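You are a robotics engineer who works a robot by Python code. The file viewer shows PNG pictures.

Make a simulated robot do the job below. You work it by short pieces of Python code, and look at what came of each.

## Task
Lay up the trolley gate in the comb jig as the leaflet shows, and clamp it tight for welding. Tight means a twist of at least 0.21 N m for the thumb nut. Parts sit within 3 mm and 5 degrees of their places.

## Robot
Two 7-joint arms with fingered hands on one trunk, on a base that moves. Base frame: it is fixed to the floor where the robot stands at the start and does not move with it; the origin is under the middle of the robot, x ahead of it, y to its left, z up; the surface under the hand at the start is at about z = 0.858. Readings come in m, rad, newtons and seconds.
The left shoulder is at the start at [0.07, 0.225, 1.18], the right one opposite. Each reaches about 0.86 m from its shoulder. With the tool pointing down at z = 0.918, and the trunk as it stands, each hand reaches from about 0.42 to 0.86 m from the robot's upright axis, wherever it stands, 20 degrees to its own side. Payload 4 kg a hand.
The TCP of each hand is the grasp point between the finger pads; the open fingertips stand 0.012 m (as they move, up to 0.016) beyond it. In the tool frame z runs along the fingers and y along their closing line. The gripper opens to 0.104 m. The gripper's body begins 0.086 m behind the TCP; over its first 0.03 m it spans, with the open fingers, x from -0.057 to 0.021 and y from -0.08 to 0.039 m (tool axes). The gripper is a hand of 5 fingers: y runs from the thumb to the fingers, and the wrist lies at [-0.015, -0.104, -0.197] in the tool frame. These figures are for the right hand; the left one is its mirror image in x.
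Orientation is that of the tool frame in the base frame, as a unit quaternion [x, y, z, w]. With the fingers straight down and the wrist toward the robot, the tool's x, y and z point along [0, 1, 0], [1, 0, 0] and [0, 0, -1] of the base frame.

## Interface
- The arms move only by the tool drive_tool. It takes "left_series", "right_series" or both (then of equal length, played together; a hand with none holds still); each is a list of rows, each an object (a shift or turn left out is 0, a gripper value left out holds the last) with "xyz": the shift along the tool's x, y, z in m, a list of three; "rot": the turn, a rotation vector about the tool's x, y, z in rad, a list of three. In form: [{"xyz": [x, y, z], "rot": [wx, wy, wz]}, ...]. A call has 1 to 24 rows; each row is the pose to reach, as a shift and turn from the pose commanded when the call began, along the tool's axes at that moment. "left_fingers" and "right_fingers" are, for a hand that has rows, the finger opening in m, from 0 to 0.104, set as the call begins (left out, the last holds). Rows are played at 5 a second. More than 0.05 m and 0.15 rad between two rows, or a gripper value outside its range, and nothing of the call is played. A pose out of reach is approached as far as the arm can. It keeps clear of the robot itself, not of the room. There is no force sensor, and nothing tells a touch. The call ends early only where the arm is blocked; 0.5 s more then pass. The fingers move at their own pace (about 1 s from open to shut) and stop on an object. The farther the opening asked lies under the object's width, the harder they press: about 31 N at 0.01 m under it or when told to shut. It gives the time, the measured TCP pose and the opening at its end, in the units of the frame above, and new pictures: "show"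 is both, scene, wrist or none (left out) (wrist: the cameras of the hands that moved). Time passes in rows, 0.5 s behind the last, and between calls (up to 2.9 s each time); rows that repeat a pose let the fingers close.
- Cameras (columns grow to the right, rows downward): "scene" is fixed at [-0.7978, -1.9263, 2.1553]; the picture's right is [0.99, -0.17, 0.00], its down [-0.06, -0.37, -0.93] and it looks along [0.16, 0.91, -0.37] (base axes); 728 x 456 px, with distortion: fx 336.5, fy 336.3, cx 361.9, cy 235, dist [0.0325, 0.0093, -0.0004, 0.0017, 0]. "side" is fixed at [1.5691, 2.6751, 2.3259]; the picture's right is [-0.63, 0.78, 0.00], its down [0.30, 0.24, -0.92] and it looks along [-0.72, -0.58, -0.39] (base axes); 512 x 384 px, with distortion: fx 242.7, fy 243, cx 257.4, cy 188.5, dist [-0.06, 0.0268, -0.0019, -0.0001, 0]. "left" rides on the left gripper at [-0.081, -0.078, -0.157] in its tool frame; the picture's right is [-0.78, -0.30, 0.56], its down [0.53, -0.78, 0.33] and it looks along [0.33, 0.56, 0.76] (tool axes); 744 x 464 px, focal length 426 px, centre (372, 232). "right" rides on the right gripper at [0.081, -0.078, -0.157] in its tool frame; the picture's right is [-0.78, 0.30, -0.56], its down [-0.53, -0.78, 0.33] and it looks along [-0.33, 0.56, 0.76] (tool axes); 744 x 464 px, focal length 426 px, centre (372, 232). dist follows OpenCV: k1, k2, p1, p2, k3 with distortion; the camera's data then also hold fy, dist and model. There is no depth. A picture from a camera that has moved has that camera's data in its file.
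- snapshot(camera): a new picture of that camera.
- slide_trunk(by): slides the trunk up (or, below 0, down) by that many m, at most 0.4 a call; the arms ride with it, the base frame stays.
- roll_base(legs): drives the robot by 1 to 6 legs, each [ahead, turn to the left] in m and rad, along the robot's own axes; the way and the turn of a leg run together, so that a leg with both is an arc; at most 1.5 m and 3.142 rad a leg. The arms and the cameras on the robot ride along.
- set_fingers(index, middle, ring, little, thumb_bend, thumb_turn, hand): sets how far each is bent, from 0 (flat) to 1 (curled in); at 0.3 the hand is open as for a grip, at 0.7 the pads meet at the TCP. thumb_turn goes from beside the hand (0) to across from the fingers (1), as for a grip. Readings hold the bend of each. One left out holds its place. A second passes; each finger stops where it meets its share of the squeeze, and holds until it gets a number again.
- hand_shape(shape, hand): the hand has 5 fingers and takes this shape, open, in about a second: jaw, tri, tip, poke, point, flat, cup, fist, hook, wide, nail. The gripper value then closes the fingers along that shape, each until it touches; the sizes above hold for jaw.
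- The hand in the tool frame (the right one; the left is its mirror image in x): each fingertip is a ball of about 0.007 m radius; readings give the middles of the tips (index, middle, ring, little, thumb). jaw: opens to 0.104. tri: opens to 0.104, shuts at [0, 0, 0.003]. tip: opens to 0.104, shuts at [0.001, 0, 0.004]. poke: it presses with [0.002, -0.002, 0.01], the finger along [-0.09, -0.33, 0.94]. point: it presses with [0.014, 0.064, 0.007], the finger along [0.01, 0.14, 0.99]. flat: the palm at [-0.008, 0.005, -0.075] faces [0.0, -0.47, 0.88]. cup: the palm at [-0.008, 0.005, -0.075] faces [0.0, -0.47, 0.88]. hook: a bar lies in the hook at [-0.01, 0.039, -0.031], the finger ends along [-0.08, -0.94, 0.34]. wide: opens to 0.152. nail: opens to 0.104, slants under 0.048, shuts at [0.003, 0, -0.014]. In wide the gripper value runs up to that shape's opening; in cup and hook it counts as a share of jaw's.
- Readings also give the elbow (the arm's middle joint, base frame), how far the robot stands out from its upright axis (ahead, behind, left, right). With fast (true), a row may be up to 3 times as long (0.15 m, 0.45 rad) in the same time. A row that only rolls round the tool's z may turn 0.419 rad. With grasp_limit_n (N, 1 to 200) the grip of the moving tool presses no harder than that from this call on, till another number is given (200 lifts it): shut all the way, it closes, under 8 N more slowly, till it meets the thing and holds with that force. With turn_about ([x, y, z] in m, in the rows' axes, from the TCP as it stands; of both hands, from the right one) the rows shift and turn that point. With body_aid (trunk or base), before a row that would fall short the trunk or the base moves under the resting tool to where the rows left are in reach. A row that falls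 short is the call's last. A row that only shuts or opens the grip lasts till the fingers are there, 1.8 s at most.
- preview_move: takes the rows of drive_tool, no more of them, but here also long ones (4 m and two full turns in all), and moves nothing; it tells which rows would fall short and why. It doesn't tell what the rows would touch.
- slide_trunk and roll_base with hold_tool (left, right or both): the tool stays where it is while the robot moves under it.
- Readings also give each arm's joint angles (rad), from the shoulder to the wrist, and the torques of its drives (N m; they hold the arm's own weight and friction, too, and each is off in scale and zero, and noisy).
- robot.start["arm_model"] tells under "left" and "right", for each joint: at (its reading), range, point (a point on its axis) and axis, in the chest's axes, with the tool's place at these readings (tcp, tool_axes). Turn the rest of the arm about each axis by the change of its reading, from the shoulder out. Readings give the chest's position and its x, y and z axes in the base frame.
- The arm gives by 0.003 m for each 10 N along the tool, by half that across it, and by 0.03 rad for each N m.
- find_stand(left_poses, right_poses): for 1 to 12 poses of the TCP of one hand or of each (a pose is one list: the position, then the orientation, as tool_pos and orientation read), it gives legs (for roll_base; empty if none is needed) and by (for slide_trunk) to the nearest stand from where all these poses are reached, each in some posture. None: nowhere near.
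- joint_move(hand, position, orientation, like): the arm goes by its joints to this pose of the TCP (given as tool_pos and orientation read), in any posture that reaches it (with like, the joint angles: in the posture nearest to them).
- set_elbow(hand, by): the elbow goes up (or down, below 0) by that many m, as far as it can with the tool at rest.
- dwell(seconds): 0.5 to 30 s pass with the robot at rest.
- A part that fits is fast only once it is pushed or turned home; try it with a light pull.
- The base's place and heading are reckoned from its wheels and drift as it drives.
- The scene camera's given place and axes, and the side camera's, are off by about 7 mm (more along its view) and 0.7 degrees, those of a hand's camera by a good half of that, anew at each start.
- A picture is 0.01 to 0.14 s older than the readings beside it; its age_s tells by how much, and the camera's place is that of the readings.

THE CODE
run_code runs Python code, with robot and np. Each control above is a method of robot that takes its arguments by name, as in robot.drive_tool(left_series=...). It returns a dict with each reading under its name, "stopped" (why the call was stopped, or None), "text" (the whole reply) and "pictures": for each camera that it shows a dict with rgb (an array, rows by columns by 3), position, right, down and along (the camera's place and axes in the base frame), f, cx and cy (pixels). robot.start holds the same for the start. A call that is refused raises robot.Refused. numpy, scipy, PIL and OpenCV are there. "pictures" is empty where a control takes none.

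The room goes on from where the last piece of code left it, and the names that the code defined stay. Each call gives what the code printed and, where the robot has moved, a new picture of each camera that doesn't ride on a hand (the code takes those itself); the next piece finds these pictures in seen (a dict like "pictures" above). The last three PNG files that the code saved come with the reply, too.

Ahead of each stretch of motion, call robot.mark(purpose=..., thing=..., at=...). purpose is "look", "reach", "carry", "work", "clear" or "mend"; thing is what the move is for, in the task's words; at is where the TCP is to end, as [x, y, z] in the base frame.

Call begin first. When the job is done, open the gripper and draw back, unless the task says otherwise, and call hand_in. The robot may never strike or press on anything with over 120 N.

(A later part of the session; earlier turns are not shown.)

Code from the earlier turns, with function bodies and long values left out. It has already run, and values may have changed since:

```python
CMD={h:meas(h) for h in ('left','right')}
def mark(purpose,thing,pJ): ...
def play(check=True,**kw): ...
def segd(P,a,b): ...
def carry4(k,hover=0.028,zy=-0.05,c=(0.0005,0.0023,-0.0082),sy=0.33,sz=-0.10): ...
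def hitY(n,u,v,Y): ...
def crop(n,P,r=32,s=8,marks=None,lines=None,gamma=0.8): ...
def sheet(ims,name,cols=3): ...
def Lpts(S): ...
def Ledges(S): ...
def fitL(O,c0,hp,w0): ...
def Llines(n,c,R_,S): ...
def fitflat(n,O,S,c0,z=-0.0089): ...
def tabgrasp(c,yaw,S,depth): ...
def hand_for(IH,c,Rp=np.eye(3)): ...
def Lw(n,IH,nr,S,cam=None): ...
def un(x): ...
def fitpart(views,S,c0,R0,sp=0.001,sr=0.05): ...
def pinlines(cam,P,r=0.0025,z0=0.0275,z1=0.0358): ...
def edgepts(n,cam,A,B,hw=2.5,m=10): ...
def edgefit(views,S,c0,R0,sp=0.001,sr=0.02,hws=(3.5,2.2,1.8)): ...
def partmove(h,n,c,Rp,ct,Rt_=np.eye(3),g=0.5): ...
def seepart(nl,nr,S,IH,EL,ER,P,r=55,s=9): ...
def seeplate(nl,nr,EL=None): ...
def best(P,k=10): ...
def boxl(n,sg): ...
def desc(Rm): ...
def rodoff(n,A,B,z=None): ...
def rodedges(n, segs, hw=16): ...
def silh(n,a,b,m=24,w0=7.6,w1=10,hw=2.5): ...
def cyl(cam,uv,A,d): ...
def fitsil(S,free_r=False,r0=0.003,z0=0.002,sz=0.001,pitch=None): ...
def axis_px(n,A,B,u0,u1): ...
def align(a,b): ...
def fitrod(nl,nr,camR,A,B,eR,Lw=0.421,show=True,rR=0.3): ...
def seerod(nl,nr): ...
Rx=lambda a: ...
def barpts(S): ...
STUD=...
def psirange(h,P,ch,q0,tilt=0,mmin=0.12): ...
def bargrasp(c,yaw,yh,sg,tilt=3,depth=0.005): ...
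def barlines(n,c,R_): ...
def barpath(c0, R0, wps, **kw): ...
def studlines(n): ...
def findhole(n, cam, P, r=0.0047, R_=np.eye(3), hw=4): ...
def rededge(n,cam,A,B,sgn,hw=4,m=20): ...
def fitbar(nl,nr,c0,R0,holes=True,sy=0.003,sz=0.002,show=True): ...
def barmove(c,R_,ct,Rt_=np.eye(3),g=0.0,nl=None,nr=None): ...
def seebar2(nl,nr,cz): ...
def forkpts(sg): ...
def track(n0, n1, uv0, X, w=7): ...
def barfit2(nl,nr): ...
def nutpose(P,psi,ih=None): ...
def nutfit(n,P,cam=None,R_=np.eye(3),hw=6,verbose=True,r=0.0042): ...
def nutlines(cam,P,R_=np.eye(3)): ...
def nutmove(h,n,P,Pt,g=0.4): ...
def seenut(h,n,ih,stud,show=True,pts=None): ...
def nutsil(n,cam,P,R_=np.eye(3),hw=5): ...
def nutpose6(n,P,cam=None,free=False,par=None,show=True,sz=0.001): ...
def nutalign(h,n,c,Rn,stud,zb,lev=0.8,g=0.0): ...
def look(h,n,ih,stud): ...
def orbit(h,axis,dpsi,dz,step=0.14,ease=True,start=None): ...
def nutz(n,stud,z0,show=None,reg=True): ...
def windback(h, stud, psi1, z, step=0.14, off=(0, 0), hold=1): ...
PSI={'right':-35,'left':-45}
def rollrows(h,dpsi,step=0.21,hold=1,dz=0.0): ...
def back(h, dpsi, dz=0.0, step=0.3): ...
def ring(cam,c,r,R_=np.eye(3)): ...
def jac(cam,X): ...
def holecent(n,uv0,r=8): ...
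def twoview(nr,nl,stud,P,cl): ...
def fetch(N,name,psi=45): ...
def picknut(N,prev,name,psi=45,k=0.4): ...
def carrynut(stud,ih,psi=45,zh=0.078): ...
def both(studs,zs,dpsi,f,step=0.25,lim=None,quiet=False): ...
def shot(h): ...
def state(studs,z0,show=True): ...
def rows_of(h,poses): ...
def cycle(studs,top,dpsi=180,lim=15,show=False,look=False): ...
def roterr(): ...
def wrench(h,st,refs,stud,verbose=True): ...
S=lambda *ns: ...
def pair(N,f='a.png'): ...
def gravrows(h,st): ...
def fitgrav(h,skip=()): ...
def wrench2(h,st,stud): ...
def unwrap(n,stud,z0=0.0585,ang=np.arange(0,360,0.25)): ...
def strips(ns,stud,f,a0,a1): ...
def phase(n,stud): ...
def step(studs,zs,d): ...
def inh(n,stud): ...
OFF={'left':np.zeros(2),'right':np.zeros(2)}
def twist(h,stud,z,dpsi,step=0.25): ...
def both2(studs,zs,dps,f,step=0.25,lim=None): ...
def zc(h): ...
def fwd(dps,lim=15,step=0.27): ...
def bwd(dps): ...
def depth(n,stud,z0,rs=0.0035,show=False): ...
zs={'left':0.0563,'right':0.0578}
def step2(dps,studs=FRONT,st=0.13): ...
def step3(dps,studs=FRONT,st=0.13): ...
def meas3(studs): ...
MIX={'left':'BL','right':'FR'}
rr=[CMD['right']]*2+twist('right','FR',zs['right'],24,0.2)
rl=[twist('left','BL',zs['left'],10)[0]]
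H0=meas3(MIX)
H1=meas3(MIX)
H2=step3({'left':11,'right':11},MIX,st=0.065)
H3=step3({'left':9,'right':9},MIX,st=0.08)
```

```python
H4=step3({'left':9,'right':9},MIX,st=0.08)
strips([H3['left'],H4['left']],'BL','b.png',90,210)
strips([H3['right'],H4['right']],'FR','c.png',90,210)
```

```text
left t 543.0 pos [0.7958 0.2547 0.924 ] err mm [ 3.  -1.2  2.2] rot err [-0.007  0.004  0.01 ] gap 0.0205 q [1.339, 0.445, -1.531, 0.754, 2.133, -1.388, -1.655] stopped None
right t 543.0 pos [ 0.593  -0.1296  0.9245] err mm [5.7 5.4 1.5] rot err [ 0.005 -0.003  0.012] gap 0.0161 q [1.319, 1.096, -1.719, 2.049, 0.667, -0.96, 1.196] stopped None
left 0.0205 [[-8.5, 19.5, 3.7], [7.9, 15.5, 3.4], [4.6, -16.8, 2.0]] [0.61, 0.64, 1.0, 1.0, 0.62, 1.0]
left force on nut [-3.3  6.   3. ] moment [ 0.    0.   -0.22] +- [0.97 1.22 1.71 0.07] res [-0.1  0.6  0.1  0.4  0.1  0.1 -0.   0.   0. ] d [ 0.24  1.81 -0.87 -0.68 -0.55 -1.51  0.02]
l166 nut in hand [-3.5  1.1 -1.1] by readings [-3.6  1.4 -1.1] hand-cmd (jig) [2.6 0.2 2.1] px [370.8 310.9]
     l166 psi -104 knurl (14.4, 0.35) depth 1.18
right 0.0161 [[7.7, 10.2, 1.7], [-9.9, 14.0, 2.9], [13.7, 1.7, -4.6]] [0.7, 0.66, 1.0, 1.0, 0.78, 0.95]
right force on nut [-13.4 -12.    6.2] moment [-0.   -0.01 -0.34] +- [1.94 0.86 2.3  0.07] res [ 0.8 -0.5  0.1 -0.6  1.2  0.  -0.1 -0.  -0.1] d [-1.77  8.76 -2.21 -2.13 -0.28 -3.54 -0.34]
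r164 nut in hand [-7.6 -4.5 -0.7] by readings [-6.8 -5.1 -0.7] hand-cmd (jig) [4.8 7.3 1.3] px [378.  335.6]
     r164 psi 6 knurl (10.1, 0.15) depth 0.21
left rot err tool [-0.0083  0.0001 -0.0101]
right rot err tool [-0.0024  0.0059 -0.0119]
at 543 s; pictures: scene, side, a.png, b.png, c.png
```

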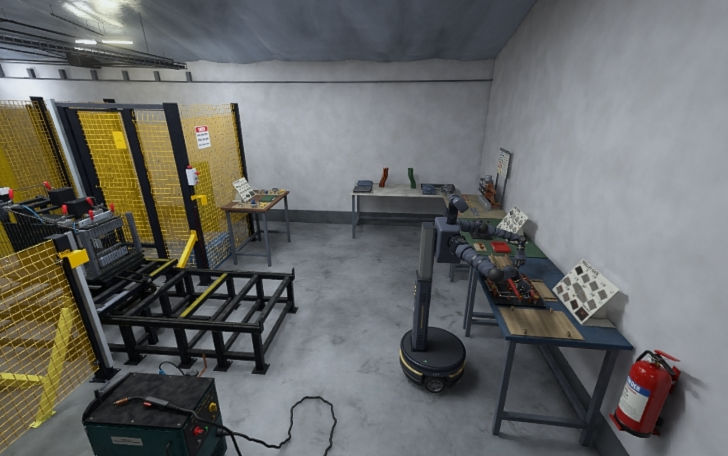

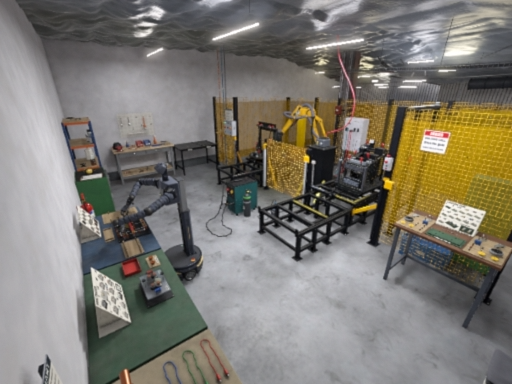

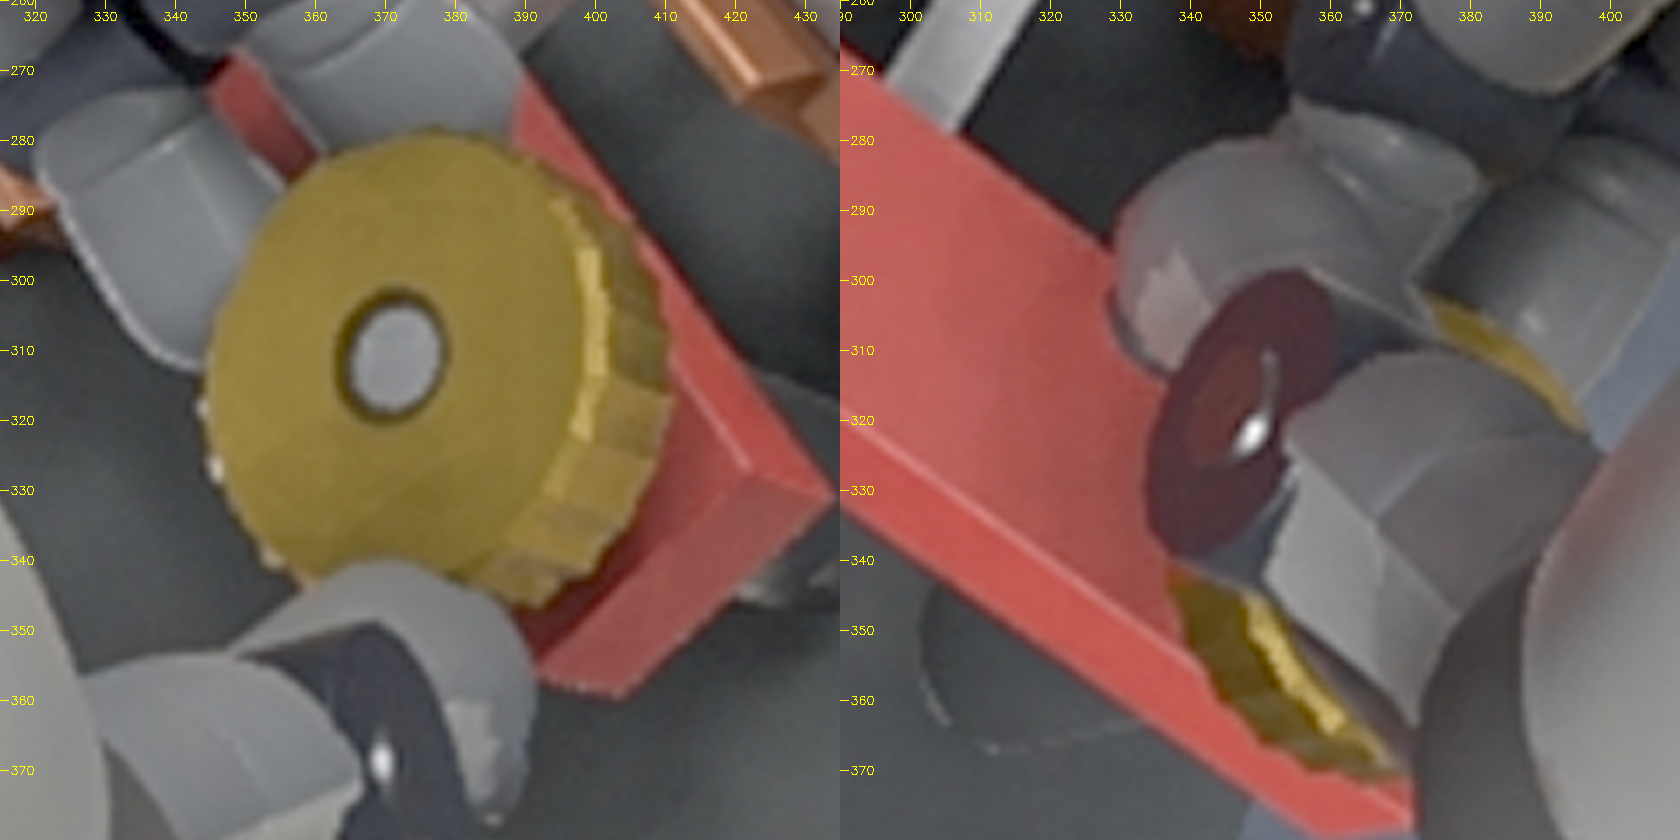

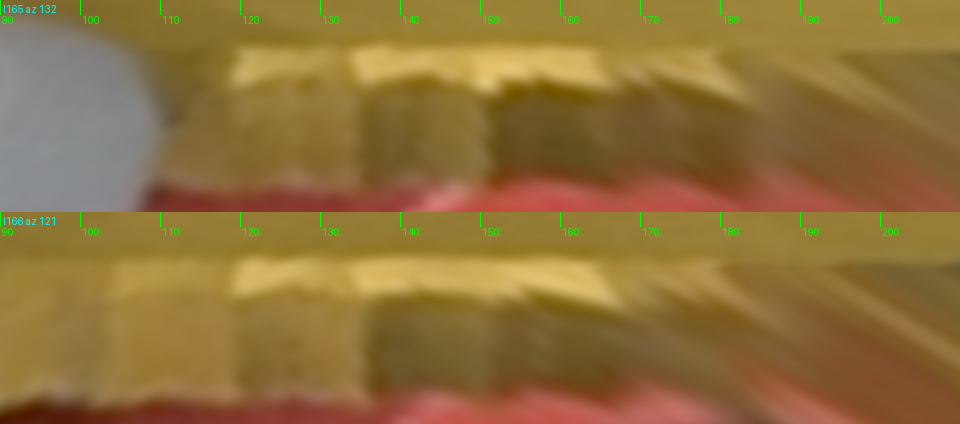

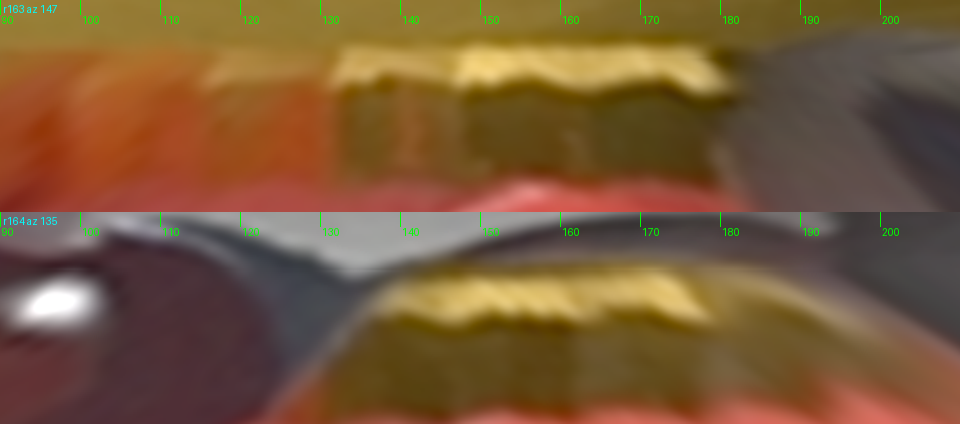

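```python
rr=[CMD['right']]*3+twist('right','FR',zs['right'],19,0.17)
play(left=[CMD['left']]*len(rr),right=rr,rf=0.040,grasp_limit_n=200); PSI['right']+=19
H5=meas3(MIX)
strips([H4['left'],H5['left']],'BL','b.png',90,210)
strips(['r155','r157',H2['right'],H5['right']],'FR','c.png',100,220)
```

```text
left t 546.2 pos [0.7959 0.2541 0.9257] err mm [ 3.1 -1.8  3.9] rot err [-0.004 -0.001 -0.004] gap 0.0151 q [1.353, 0.44, -1.571, 0.742, 2.166, -1.382, -1.676] stopped None
right t 546.2 pos [ 0.5883 -0.1344  0.9227] err mm [ 1.   0.6 -0.3] rot err [-0.004  0.001  0.002] gap 0.0411 q [1.41, 1.15, -1.817, 1.995, 0.887, -0.709, 0.75] stopped None
left 0.0151 [[-7.3, 18.8, 5.4], [8.9, 12.4, 3.7], [2.4, -18.9, 2.6]] [0.61, 0.66, 1.0, 1.0, 0.62, 1.0]
left force on nut [-6.6  4.9  2.6] moment [0.   0.   0.08] +- [0.96 1.2  1.71 0.07] res [ 0.1  0.6 -0.2  0.4  0.1  0.1 -0.   0.   0. ] d [-1.21  0.91 -0.87  0.05 -0.1  -1.86  0.39]
l167 nut in hand [-3.8  0.2  0.1] by readings [-4.7 -0.1  0.1] hand-cmd (jig) [ 3.4 -1.5  3.3] px [373.6 312.9]
     l167 psi -104 knurl (0.0, 0.3) depth 1.2
right 0.0411 [[8.8, 27.0, 4.1], [-9.1, 27.2, 4.7], [-0.2, -27.6, 3.0]] [0.55, 0.54, 0.95, 0.96, 0.54, 1.0]
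right force on nut [-0.3  0.1 -0.8] moment [ 0.   -0.    0.01] +- [2.2  1.02 2.55 0.07] res [ 0.6 -0.3 -0.3 -0.   0.1 -0.1 -0.   0.  -0. ] d [-1.22  0.48 -0.25  0.07  0.05 -0.06 -0.01]
r165 nut in hand [ 0.1  0.2 -2.1] by readings [-0.6  0.  -2.1] hand-cmd (jig) [ 0.2  0.5 -0.1] px [369.4 317.4]
     r165 psi 25 knurl (13.0, 0.19) depth 1.49
left rot err tool [-0.0034  0.0029  0.004 ]
right rot err tool [ 0.0018 -0.0041 -0.0017]
at 546 s; pictures: scene, side, a.png, b.png, c.png
```

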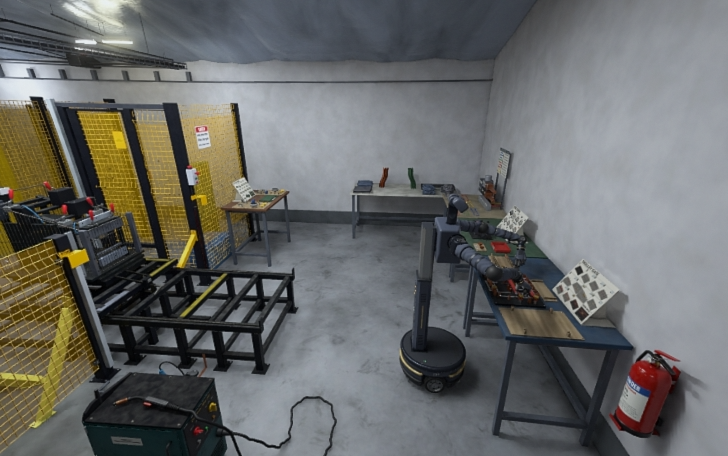

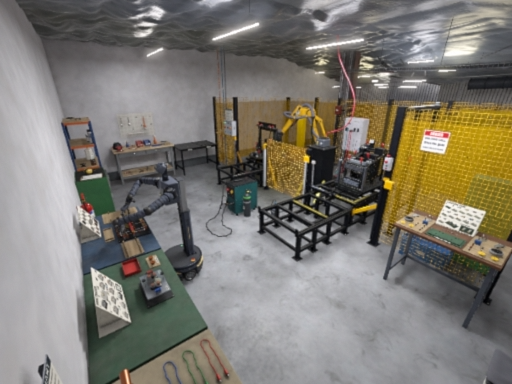

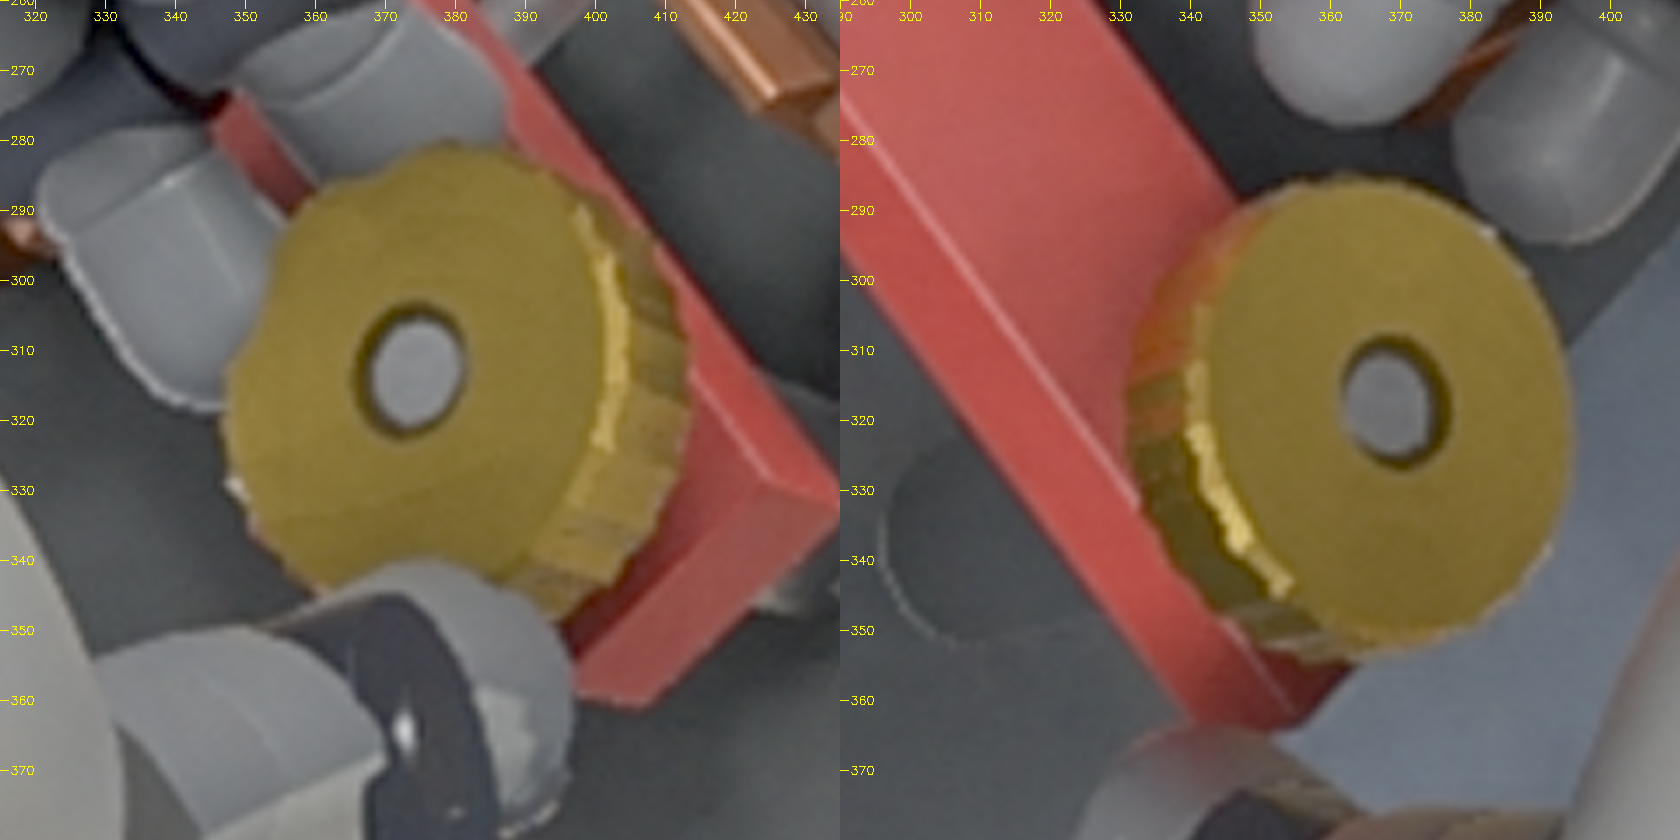

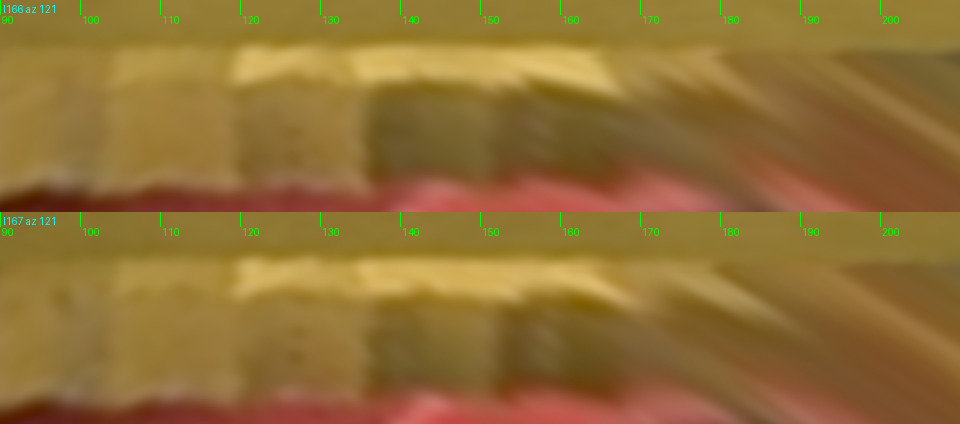

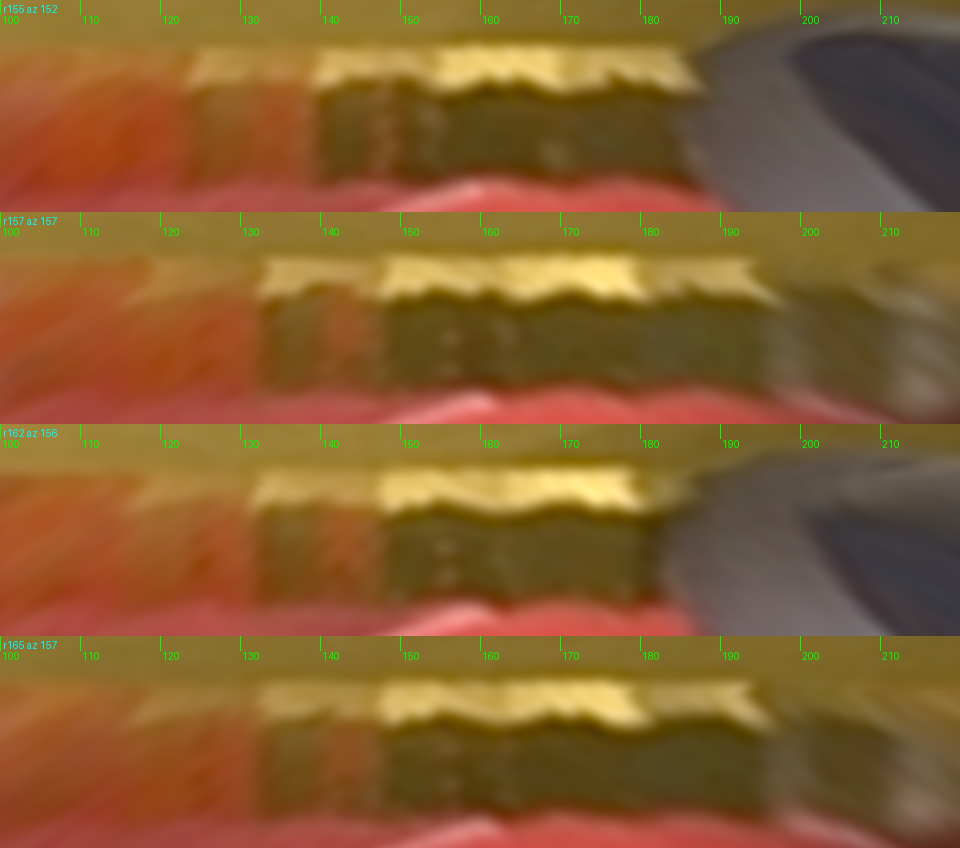

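```python
OFF['left']=np.array([0.0003,0.0]); OFF['right']=np.array([-0.0005,0.0002])
rl=[CMD['left']]*2+twist('left','BL',zs['left'],49,0.22); rr=twist('right','FR',zs['right'],20,0.075)
play(left=rl,right=rr,lf=0.040); PSI['left']+=49; PSI['right']+=20
J0={h:shot(h) for h in MIX}
for h in MIX: inh(J0[h],MIX[h]); print(phase(J0[h],MIX[h]))
print(PSI)
```

```text
left t 549.7 pos [0.7924 0.2556 0.9229] err mm [ 0.5 -0.3  1.1] rot err [-0.008 -0.001 -0.004] gap 0.0408 q [1.431, 0.738, -1.763, 1.351, 1.881, -0.681, -0.571] stopped None
right t 549.7 pos [ 0.5875 -0.1345  0.9237] err mm [0.2 0.3 0.7] rot err [-0.002  0.004  0.004] gap 0.0411 q [1.48, 1.143, -1.876, 1.873, 1.403, -0.571, 0.012] stopped None
l168 nut in hand [-0.4 -0.7 -2.8] by readings [-0.4 -0.4 -2.8] hand-cmd (jig) [ 0.3 -0.2  0.4] px [364.2 317.2]
(0.3, 0.18)
r166 nut in hand [-0.1 -0.6 -1.8] by readings [-0.9 -0.4 -1.8] hand-cmd (jig) [0.2 0.7 0.2] px [368.7 319.4]
(11.7, 0.18)
{'right': 45, 'left': -55}
at 550 s; pictures: scene, side
```

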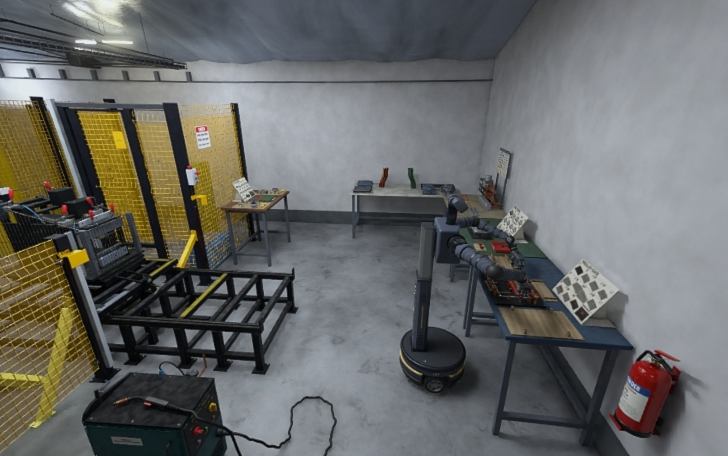

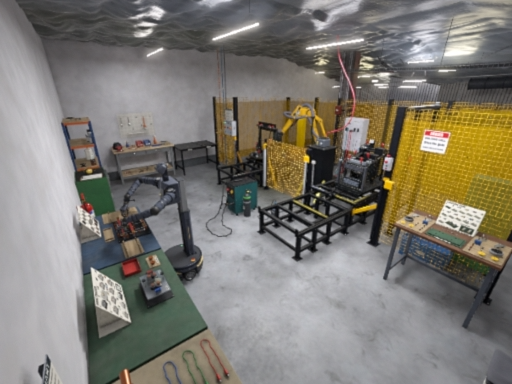

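```python
mark('work','thumb nut',np.r_[STUD['FR'],0.0565])
ser={h:[CMD[h]]+twist(h,MIX[h],zs[h],-20,0.12) for h in MIX}
play(**ser,lf=0.0,rf=0.0,grasp_limit_n=27)
for h in MIX: PSI[h]-=20
J1=meas3(MIX)
strips([J0['left'],J1['left']],'BL','b.png',110,230)
strips([J0['right'],J1['right']],'FR','c.png',110,230)
```

```text
left t 552.4 pos [0.794  0.256  0.9227] err mm [2.1 0.1 0.9] rot err [-0.008 -0.002  0.005] gap 0.018 q [1.342, 0.658, -1.604, 1.141, 2.063, -0.951, -1.091] stopped None
right t 552.4 pos [ 0.5879 -0.1334  0.9229] err mm [ 0.6  1.4 -0.1] rot err [0.003 0.003 0.003] gap 0.0182 q [1.405, 1.145, -1.817, 1.981, 0.902, -0.695, 0.735] stopped None
left 0.018 [[-9.2, 16.3, 4.7], [9.2, 13.7, 3.5], [-5.9, -17.6, 2.5]] [0.62, 0.65, 1.0, 1.0, 0.61, 0.99]
left force on nut [-3.5  1.   1.6] moment [ 0.    0.   -0.14] +- [0.96 1.41 1.77 0.08] res [ 0.1  0.7 -0.2  0.5 -0.   0.2 -0.   0.   0. ] d [-0.41 -1.14 -0.1   0.7   0.33 -0.87  0.02]
l169 nut in hand [-1.8  0.1 -2.8] by readings [-2.5 -0.2 -2.8] hand-cmd (jig) [2.2 0.5 0.4] px [366.2 314.1]
     l169 psi -75 knurl (12.8, 0.23) depth 1.27
right 0.0182 [[10.0, 14.0, 2.8], [-7.5, 16.5, 4.6], [-2.3, -19.5, 2.2]] [0.64, 0.62, 1.0, 1.0, 0.62, 1.0]
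right force on nut [ 0.5 -2.6 -1.5] moment [-0.   -0.   -0.17] +- [2.2  1.02 2.56 0.07] res [ 0.7  0.1 -0.4 -0.2  0.4  0.2 -0.  -0.  -0. ] d [-1.17  1.24 -0.24 -1.37 -0.4  -0.64  0.02]
r167 nut in hand [-1.1 -0.8 -1.9] by readings [-1.  -1.2 -1.9] hand-cmd (jig) [1.1 1.2 0.1] px [370.7 320.9]
     r167 psi 25 knurl (12.0, 0.23) depth 1.24
left rot err tool [-0.008   0.002  -0.0052]
right rot err tool [ 0.0026  0.0031 -0.0032]
at 552 s; pictures: scene, side, a.png, b.png, c.png
```

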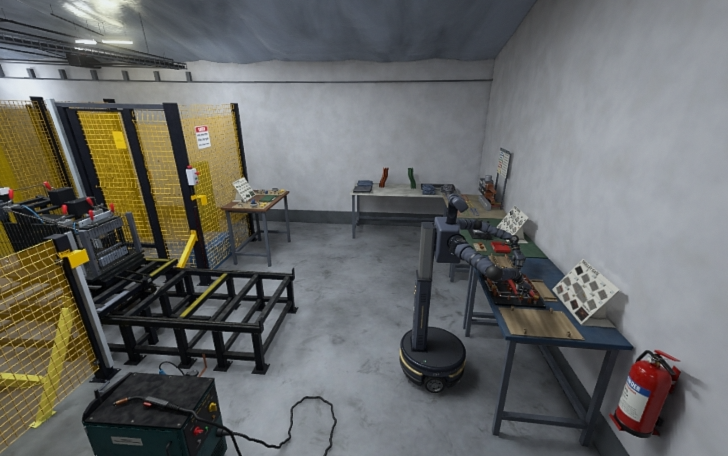

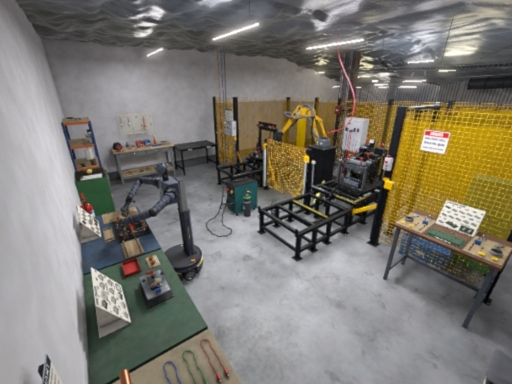

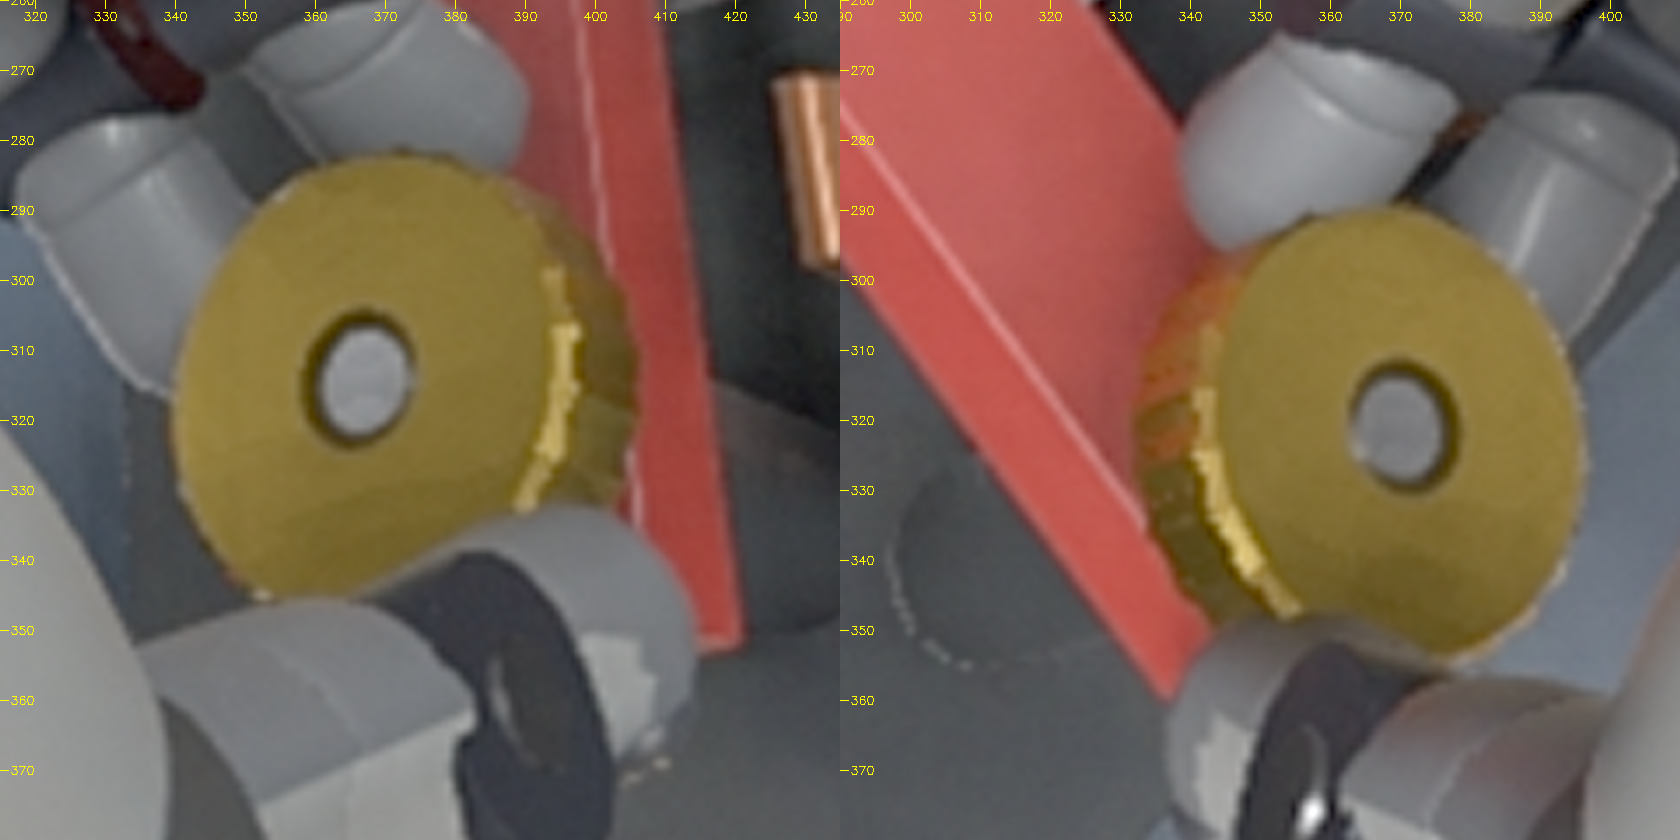

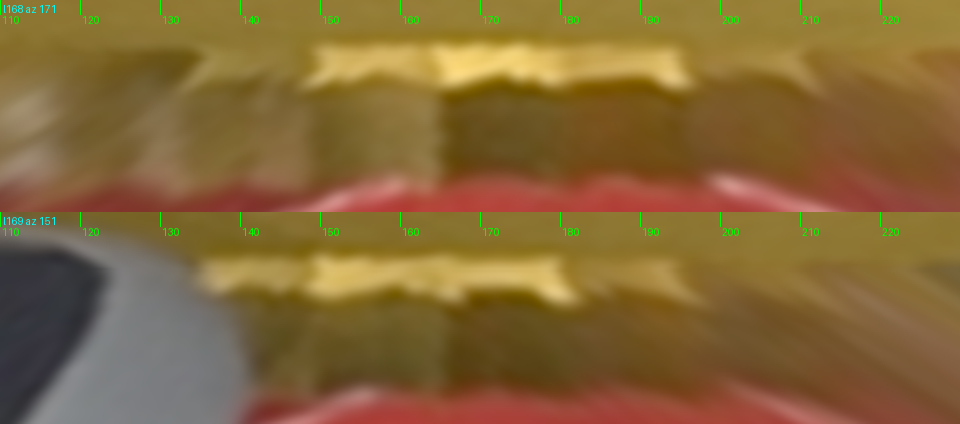

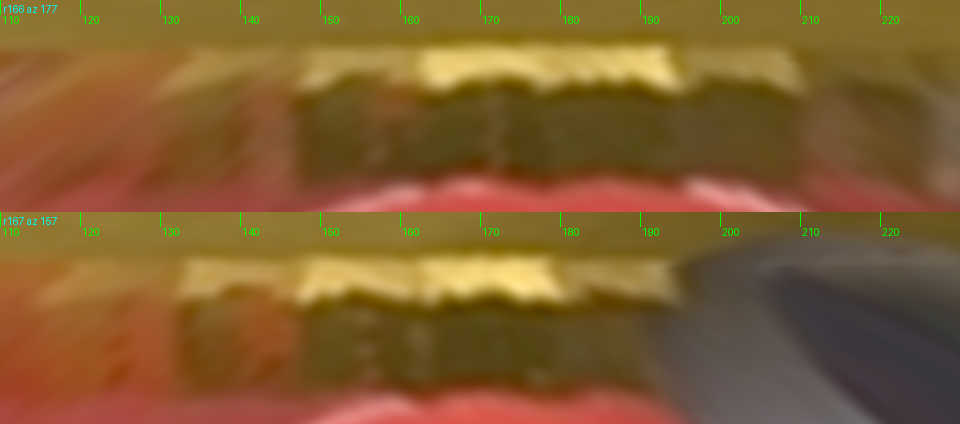

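```python
J2=step3({'left':11,'right':9},MIX,st=0.08)
strips([J1['left'],J2['left']],'BL','b.png',110,230)
strips([J1['right'],J2['right']],'FR','c.png',110,230)
```

```text
left t 553.7 pos [0.7926 0.2569 0.923 ] err mm [0.7 1.  1.2] rot err [-0.005 -0.006  0.015] gap 0.0178 q [1.328, 0.597, -1.56, 1.023, 2.098, -1.103, -1.3] stopped None
right t 553.7 pos [ 0.5883 -0.1337  0.9229] err mm [ 1.   1.1 -0.1] rot err [0.001 0.004 0.004] gap 0.0176 q [1.365, 1.127, -1.773, 2.018, 0.766, -0.817, 0.974] stopped None
left 0.0178 [[-9.2, 16.3, 4.7], [12.2, 13.6, 3.1], [-5.9, -17.6, 2.5]] [0.61, 0.65, 1.0, 1.0, 0.61, 0.99]
left force on nut [-3.   0.9  2.8] moment [-0.    0.   -0.47] +- [0.93 1.34 1.72 0.07] res [ 0.1  0.2 -0.1  0.2 -0.   0.1  0.  -0.   0. ] d [ 0.33 -0.86  0.29  1.05  0.34 -0.94 -0.24]
l170 nut in hand [-0.8  0.7 -2.2] by readings [-1.2  1.7 -2.2] hand-cmd (jig) [0.8 1.7 1. ] px [364.8 314.1]
     l170 psi -86 knurl (1.0, 0.28) depth 1.22
right 0.0176 [[11.2, 14.5, 3.9], [-6.5, 17.6, 3.8], [-2.3, -19.5, 2.2]] [0.65, 0.62, 1.0, 1.0, 0.62, 1.0]
right force on nut [ 1.6 -0.4 -0.9] moment [ 0.   -0.   -0.23] +- [2.12 0.93 2.44 0.07] res [ 0.3 -0.3 -0.1 -0.1  0.1 -0.1 -0.   0.  -0. ] d [-0.28  0.69  0.24 -0.72 -0.16 -0.06  0.18]
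r168 nut in hand [-0.8 -1.  -1.9] by readings [-1.2 -1.1 -1.9] hand-cmd (jig) [1.3 1.2 0.1] px [369.9 321. ]
     r168 psi 16 knurl (11.9, 0.24) depth 1.2
left rot err tool [-0.0034  0.0064 -0.015 ]
right rot err tool [ 0.0042  0.0015 -0.0044]
at 554 s; pictures: scene, side, a.png, b.png, c.png
```

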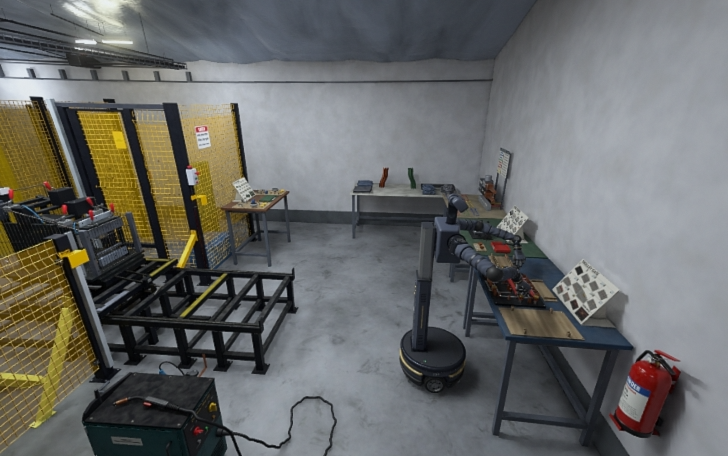

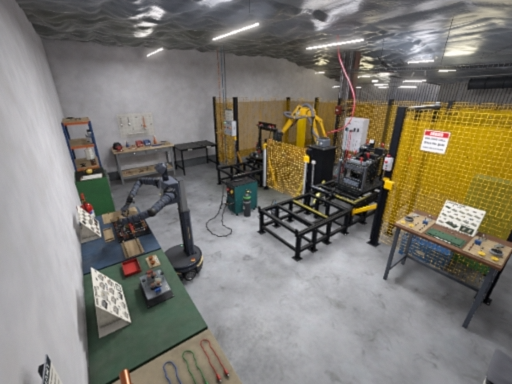

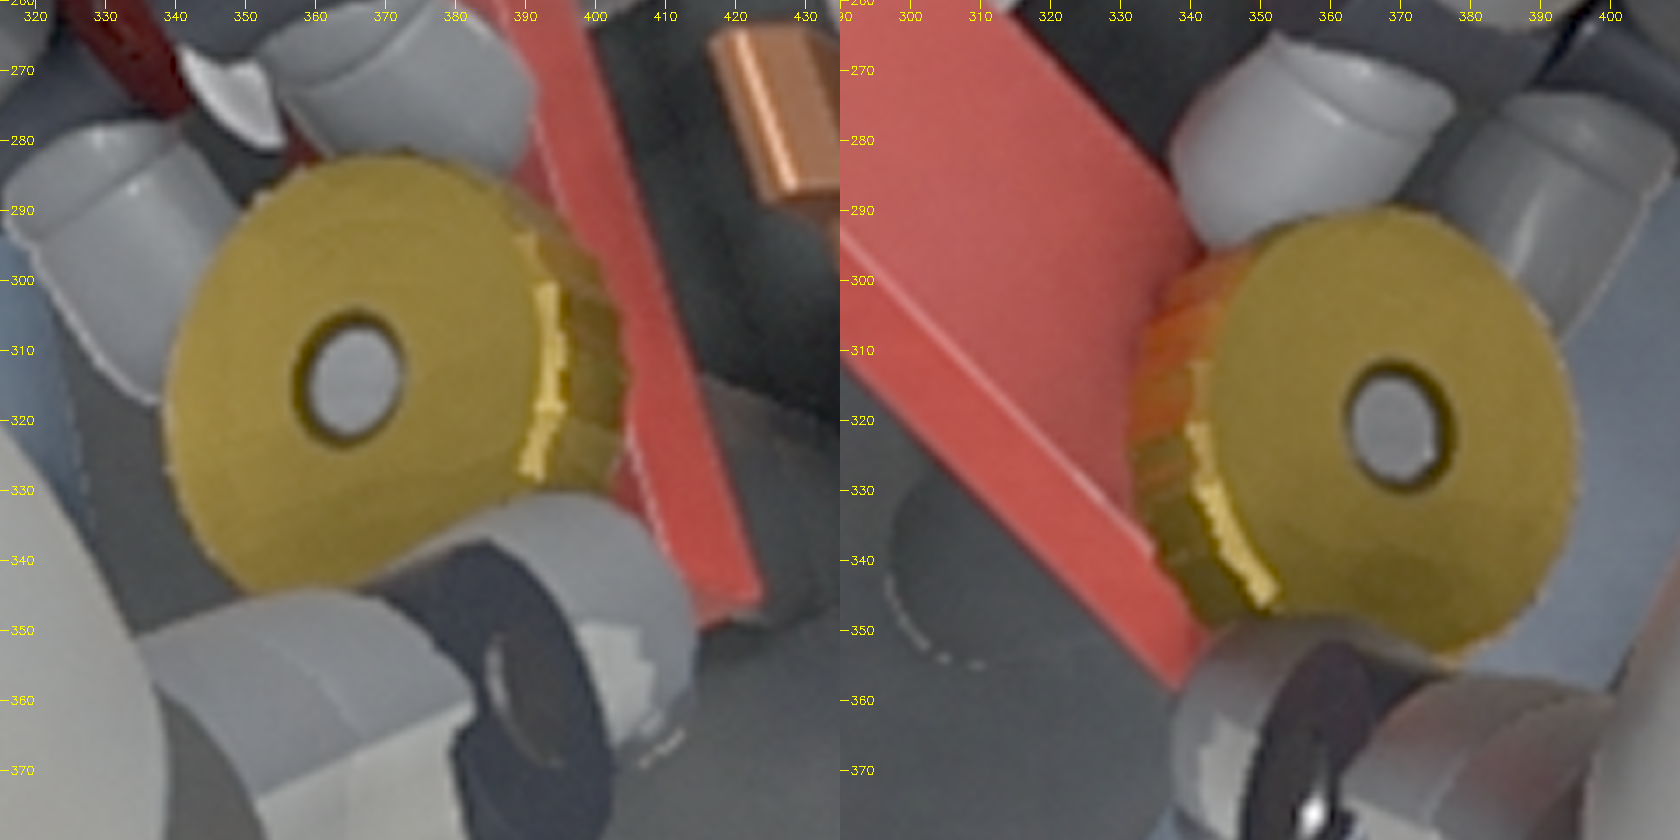

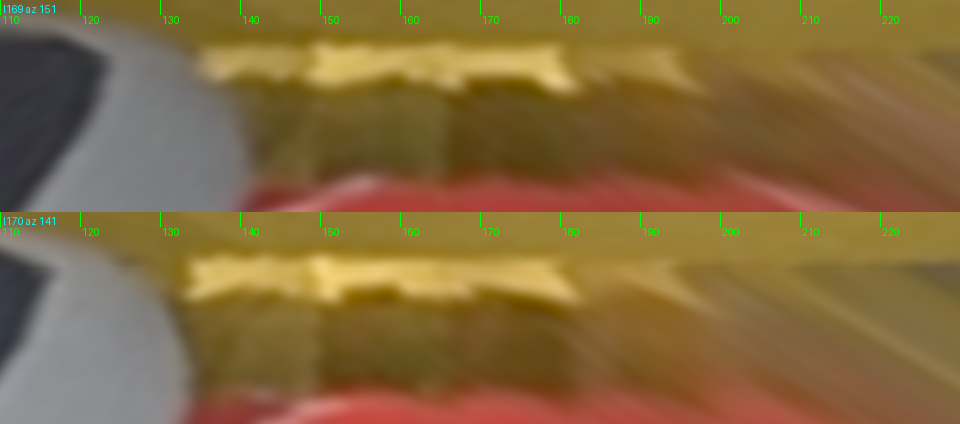

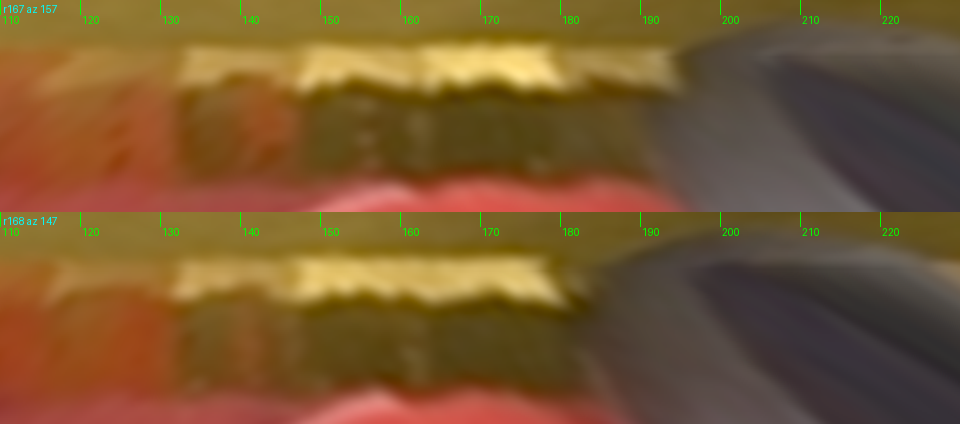

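```python
J3=step3({'right':4},MIX,st=0.04)
strips([J1['right'],J2['right'],J3['right']],'FR','c.png',110,230)
```

```text
right t 554.7 pos [ 0.5884 -0.1325  0.9242] err mm [1.1 2.3 1.2] rot err [ 0.001 -0.001  0.012] gap 0.0179 q [1.347, 1.121, -1.758, 2.032, 0.721, -0.862, 1.061] stopped None
right 0.0179 [[9.0, 15.5, 3.6], [-7.5, 18.1, 4.3], [10.2, -16.8, 2.3]] [0.64, 0.62, 1.0, 1.0, 0.62, 0.97]
right force on nut [-7.9 -5.9  3.1] moment [-0.   -0.   -0.21] +- [2.07 0.9  2.4  0.07] res [ 0.9 -0.1 -0.4 -0.2  0.3  0.1 -0.  -0.  -0. ] d [-1.93  4.29 -1.14 -0.97  0.09 -1.85 -0.12]
r169 nut in hand [-1.7 -0.8 -1.2] by readings [-2.4 -0.8 -1.2] hand-cmd (jig) [0.7 2.3 0.8] px [370.7 321.7]
     r169 psi 12 knurl (10.2, 0.2) depth 1.21
left rot err tool [-0.0022 -0.0018 -0.011 ]
right rot err tool [-0.0014  0.0015 -0.012 ]
at 555 s; pictures: scene, side, a.png, c.png
```

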